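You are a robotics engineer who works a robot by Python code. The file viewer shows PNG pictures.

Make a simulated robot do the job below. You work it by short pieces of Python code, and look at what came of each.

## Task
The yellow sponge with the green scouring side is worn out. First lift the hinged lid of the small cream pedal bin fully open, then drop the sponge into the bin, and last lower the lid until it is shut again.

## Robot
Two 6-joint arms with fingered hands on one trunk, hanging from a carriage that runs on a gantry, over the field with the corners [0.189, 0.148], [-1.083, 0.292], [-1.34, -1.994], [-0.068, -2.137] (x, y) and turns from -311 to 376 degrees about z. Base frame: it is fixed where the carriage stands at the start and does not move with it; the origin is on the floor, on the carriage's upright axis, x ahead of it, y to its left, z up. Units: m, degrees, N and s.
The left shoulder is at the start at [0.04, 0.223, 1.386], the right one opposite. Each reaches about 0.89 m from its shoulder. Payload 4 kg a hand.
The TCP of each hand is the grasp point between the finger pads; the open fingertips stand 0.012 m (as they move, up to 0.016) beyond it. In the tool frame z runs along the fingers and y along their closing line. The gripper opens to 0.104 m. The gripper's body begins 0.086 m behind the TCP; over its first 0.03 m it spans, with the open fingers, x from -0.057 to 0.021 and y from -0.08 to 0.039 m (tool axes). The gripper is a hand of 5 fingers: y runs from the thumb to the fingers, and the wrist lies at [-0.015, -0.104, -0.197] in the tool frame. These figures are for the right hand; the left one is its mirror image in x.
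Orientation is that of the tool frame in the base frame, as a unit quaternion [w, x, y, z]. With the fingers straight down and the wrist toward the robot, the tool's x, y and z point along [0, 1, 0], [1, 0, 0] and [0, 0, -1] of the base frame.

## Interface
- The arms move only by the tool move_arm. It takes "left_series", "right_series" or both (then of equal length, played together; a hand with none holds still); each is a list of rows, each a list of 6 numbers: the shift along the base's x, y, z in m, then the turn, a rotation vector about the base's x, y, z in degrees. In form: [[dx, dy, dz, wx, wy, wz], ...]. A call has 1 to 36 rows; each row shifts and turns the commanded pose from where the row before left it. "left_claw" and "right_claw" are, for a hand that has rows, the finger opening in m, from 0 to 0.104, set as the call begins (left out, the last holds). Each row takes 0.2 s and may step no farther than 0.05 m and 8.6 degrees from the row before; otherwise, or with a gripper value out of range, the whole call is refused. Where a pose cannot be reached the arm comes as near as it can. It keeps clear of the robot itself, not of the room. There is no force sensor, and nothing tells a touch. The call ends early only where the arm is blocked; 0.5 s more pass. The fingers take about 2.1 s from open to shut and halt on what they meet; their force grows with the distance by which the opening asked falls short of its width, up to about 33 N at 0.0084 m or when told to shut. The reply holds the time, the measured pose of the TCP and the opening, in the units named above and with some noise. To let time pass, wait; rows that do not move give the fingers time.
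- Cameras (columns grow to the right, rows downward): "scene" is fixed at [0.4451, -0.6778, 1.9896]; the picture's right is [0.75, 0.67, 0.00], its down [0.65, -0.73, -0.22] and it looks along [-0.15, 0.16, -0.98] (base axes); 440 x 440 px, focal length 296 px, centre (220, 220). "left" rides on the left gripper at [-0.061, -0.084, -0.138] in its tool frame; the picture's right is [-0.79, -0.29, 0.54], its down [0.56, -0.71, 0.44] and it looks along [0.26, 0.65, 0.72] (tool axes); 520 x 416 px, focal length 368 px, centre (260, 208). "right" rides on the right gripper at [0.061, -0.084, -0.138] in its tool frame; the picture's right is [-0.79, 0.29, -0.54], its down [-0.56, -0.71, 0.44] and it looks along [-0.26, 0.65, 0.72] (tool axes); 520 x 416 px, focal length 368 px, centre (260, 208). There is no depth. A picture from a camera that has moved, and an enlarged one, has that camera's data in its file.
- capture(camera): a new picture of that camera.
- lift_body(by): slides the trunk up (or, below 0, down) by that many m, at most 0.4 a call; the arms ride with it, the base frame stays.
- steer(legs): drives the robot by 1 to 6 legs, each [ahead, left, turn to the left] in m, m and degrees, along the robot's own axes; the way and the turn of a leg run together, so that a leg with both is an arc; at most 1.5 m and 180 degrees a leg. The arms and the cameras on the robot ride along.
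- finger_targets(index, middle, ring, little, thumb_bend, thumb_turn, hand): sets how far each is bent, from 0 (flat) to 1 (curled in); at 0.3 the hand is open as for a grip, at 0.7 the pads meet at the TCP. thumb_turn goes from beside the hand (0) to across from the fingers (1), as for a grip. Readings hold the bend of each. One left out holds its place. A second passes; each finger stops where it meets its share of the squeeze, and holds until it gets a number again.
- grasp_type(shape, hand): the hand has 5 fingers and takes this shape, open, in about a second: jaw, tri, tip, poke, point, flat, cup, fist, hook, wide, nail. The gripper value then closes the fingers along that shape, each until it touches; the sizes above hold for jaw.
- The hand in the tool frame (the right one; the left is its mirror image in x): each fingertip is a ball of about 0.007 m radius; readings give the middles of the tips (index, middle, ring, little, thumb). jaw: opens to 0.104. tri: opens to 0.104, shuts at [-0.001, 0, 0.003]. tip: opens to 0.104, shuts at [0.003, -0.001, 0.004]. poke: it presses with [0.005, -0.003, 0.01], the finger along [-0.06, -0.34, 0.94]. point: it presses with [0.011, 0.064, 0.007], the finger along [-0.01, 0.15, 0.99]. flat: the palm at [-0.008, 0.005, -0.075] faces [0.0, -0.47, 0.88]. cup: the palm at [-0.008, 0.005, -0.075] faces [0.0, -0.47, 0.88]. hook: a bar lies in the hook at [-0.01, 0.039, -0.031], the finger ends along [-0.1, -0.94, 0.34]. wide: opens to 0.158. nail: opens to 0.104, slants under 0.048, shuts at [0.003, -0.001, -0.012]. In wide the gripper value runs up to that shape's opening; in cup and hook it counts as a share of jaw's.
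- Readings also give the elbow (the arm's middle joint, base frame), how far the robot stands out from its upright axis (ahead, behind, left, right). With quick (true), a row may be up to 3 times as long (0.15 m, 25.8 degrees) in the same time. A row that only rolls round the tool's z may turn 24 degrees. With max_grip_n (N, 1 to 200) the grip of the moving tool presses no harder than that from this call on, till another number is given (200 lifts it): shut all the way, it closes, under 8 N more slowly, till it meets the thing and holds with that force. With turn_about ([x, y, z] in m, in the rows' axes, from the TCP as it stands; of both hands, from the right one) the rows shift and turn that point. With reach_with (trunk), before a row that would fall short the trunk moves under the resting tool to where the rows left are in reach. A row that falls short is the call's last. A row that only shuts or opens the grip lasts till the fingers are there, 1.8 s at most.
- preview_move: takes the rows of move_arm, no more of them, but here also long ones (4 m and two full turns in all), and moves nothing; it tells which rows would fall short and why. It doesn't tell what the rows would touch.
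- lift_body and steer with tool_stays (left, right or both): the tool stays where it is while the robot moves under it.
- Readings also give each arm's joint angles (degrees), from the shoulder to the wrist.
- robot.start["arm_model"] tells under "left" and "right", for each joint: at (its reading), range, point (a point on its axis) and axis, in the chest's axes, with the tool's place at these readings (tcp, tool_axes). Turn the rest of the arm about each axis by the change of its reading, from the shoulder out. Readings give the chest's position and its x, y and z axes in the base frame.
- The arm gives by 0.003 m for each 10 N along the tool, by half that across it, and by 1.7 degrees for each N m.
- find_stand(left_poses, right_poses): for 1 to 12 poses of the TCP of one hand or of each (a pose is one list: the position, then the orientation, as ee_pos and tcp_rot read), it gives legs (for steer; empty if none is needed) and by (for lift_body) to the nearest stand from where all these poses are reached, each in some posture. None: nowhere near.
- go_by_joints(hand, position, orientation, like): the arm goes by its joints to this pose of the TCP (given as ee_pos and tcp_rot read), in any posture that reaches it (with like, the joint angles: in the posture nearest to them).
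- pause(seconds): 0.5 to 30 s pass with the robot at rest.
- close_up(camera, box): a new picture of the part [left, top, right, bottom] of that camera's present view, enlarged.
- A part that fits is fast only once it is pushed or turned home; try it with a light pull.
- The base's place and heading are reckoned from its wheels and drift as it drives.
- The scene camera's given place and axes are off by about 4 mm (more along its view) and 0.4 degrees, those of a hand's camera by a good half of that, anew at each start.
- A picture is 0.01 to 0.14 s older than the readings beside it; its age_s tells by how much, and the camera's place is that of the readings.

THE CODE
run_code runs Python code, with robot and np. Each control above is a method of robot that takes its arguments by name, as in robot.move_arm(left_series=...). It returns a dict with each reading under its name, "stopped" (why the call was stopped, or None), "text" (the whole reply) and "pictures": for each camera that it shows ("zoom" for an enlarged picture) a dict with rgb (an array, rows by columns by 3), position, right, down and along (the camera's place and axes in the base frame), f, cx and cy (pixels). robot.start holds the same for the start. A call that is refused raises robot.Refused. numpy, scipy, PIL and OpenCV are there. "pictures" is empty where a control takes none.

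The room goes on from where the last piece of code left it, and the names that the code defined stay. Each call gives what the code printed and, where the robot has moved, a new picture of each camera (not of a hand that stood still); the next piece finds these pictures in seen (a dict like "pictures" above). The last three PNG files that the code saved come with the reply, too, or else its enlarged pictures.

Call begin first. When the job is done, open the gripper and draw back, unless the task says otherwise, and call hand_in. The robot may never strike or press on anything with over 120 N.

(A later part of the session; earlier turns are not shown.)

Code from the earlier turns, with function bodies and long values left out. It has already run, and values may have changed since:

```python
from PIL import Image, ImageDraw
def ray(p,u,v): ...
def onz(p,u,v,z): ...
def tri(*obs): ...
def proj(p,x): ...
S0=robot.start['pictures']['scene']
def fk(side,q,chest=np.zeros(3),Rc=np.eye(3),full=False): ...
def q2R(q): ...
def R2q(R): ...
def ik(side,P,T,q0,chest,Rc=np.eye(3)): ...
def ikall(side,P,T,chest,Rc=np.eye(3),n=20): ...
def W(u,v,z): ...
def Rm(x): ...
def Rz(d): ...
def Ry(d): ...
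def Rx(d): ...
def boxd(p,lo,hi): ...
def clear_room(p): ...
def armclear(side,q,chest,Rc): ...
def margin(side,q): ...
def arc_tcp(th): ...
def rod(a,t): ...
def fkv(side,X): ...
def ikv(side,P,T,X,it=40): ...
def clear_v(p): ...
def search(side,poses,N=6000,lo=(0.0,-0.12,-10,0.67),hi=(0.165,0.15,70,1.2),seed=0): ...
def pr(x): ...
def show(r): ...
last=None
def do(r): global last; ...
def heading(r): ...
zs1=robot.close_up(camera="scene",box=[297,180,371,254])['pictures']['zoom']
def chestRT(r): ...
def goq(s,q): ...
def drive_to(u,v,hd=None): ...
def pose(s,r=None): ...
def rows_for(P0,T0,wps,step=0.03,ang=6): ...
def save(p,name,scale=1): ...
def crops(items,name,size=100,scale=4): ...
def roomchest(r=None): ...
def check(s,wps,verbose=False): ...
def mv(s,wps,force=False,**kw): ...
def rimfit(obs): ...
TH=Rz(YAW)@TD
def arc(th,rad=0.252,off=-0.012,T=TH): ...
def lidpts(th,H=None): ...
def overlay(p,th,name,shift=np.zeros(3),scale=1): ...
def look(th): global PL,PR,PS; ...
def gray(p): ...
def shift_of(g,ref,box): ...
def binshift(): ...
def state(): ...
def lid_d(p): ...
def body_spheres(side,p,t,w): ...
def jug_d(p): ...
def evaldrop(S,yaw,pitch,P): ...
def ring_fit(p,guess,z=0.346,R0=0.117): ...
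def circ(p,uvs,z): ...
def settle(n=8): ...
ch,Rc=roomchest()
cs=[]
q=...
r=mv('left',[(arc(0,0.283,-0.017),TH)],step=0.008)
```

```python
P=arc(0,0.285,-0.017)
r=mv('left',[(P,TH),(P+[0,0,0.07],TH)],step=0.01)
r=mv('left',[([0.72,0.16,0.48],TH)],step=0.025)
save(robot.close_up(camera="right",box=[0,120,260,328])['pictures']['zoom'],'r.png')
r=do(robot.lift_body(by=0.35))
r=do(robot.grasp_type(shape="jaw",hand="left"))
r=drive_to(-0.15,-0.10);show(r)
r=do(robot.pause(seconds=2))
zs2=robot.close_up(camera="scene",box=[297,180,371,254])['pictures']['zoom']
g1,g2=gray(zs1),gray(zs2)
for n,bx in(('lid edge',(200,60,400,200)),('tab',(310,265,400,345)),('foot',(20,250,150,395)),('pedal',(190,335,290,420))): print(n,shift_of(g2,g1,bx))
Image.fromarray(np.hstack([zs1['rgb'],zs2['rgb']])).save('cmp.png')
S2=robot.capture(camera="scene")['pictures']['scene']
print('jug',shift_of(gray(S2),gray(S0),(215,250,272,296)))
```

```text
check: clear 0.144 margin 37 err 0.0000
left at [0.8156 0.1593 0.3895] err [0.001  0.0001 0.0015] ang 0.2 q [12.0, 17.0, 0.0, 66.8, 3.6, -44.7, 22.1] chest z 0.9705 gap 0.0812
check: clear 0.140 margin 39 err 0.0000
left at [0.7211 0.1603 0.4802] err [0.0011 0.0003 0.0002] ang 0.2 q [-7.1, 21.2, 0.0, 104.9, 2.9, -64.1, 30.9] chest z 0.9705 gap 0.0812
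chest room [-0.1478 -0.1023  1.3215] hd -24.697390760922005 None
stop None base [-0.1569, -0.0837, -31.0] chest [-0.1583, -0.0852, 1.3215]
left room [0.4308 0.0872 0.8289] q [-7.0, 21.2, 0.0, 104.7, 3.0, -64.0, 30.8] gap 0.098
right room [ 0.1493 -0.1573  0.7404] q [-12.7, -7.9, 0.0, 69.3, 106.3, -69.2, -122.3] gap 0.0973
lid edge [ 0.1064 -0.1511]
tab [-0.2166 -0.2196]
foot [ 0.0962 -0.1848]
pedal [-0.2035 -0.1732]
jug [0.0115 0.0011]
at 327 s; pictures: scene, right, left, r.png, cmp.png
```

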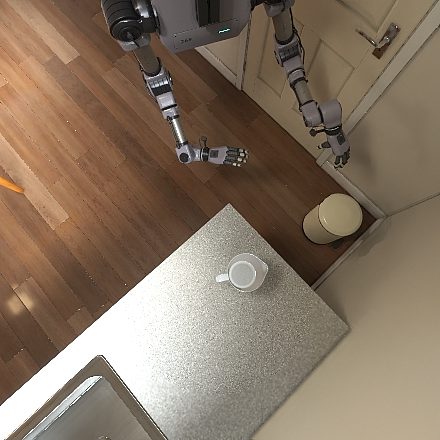

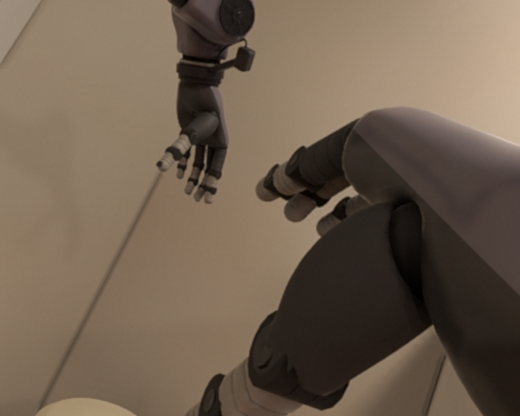

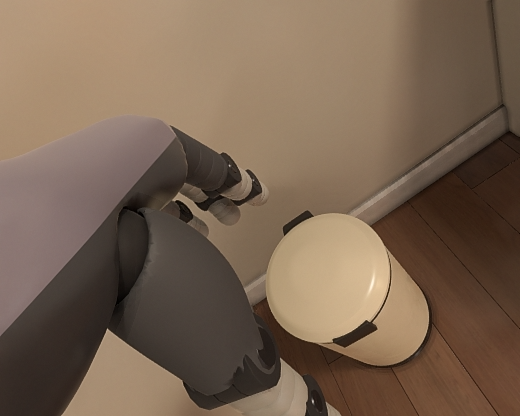

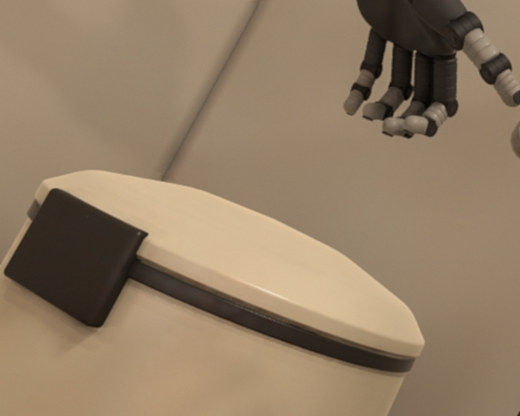

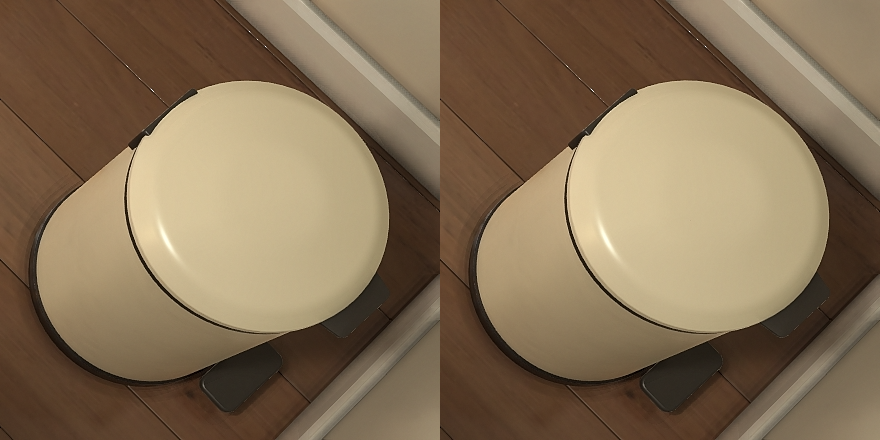

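Request:
hand_in()

```text
Handed in.
```

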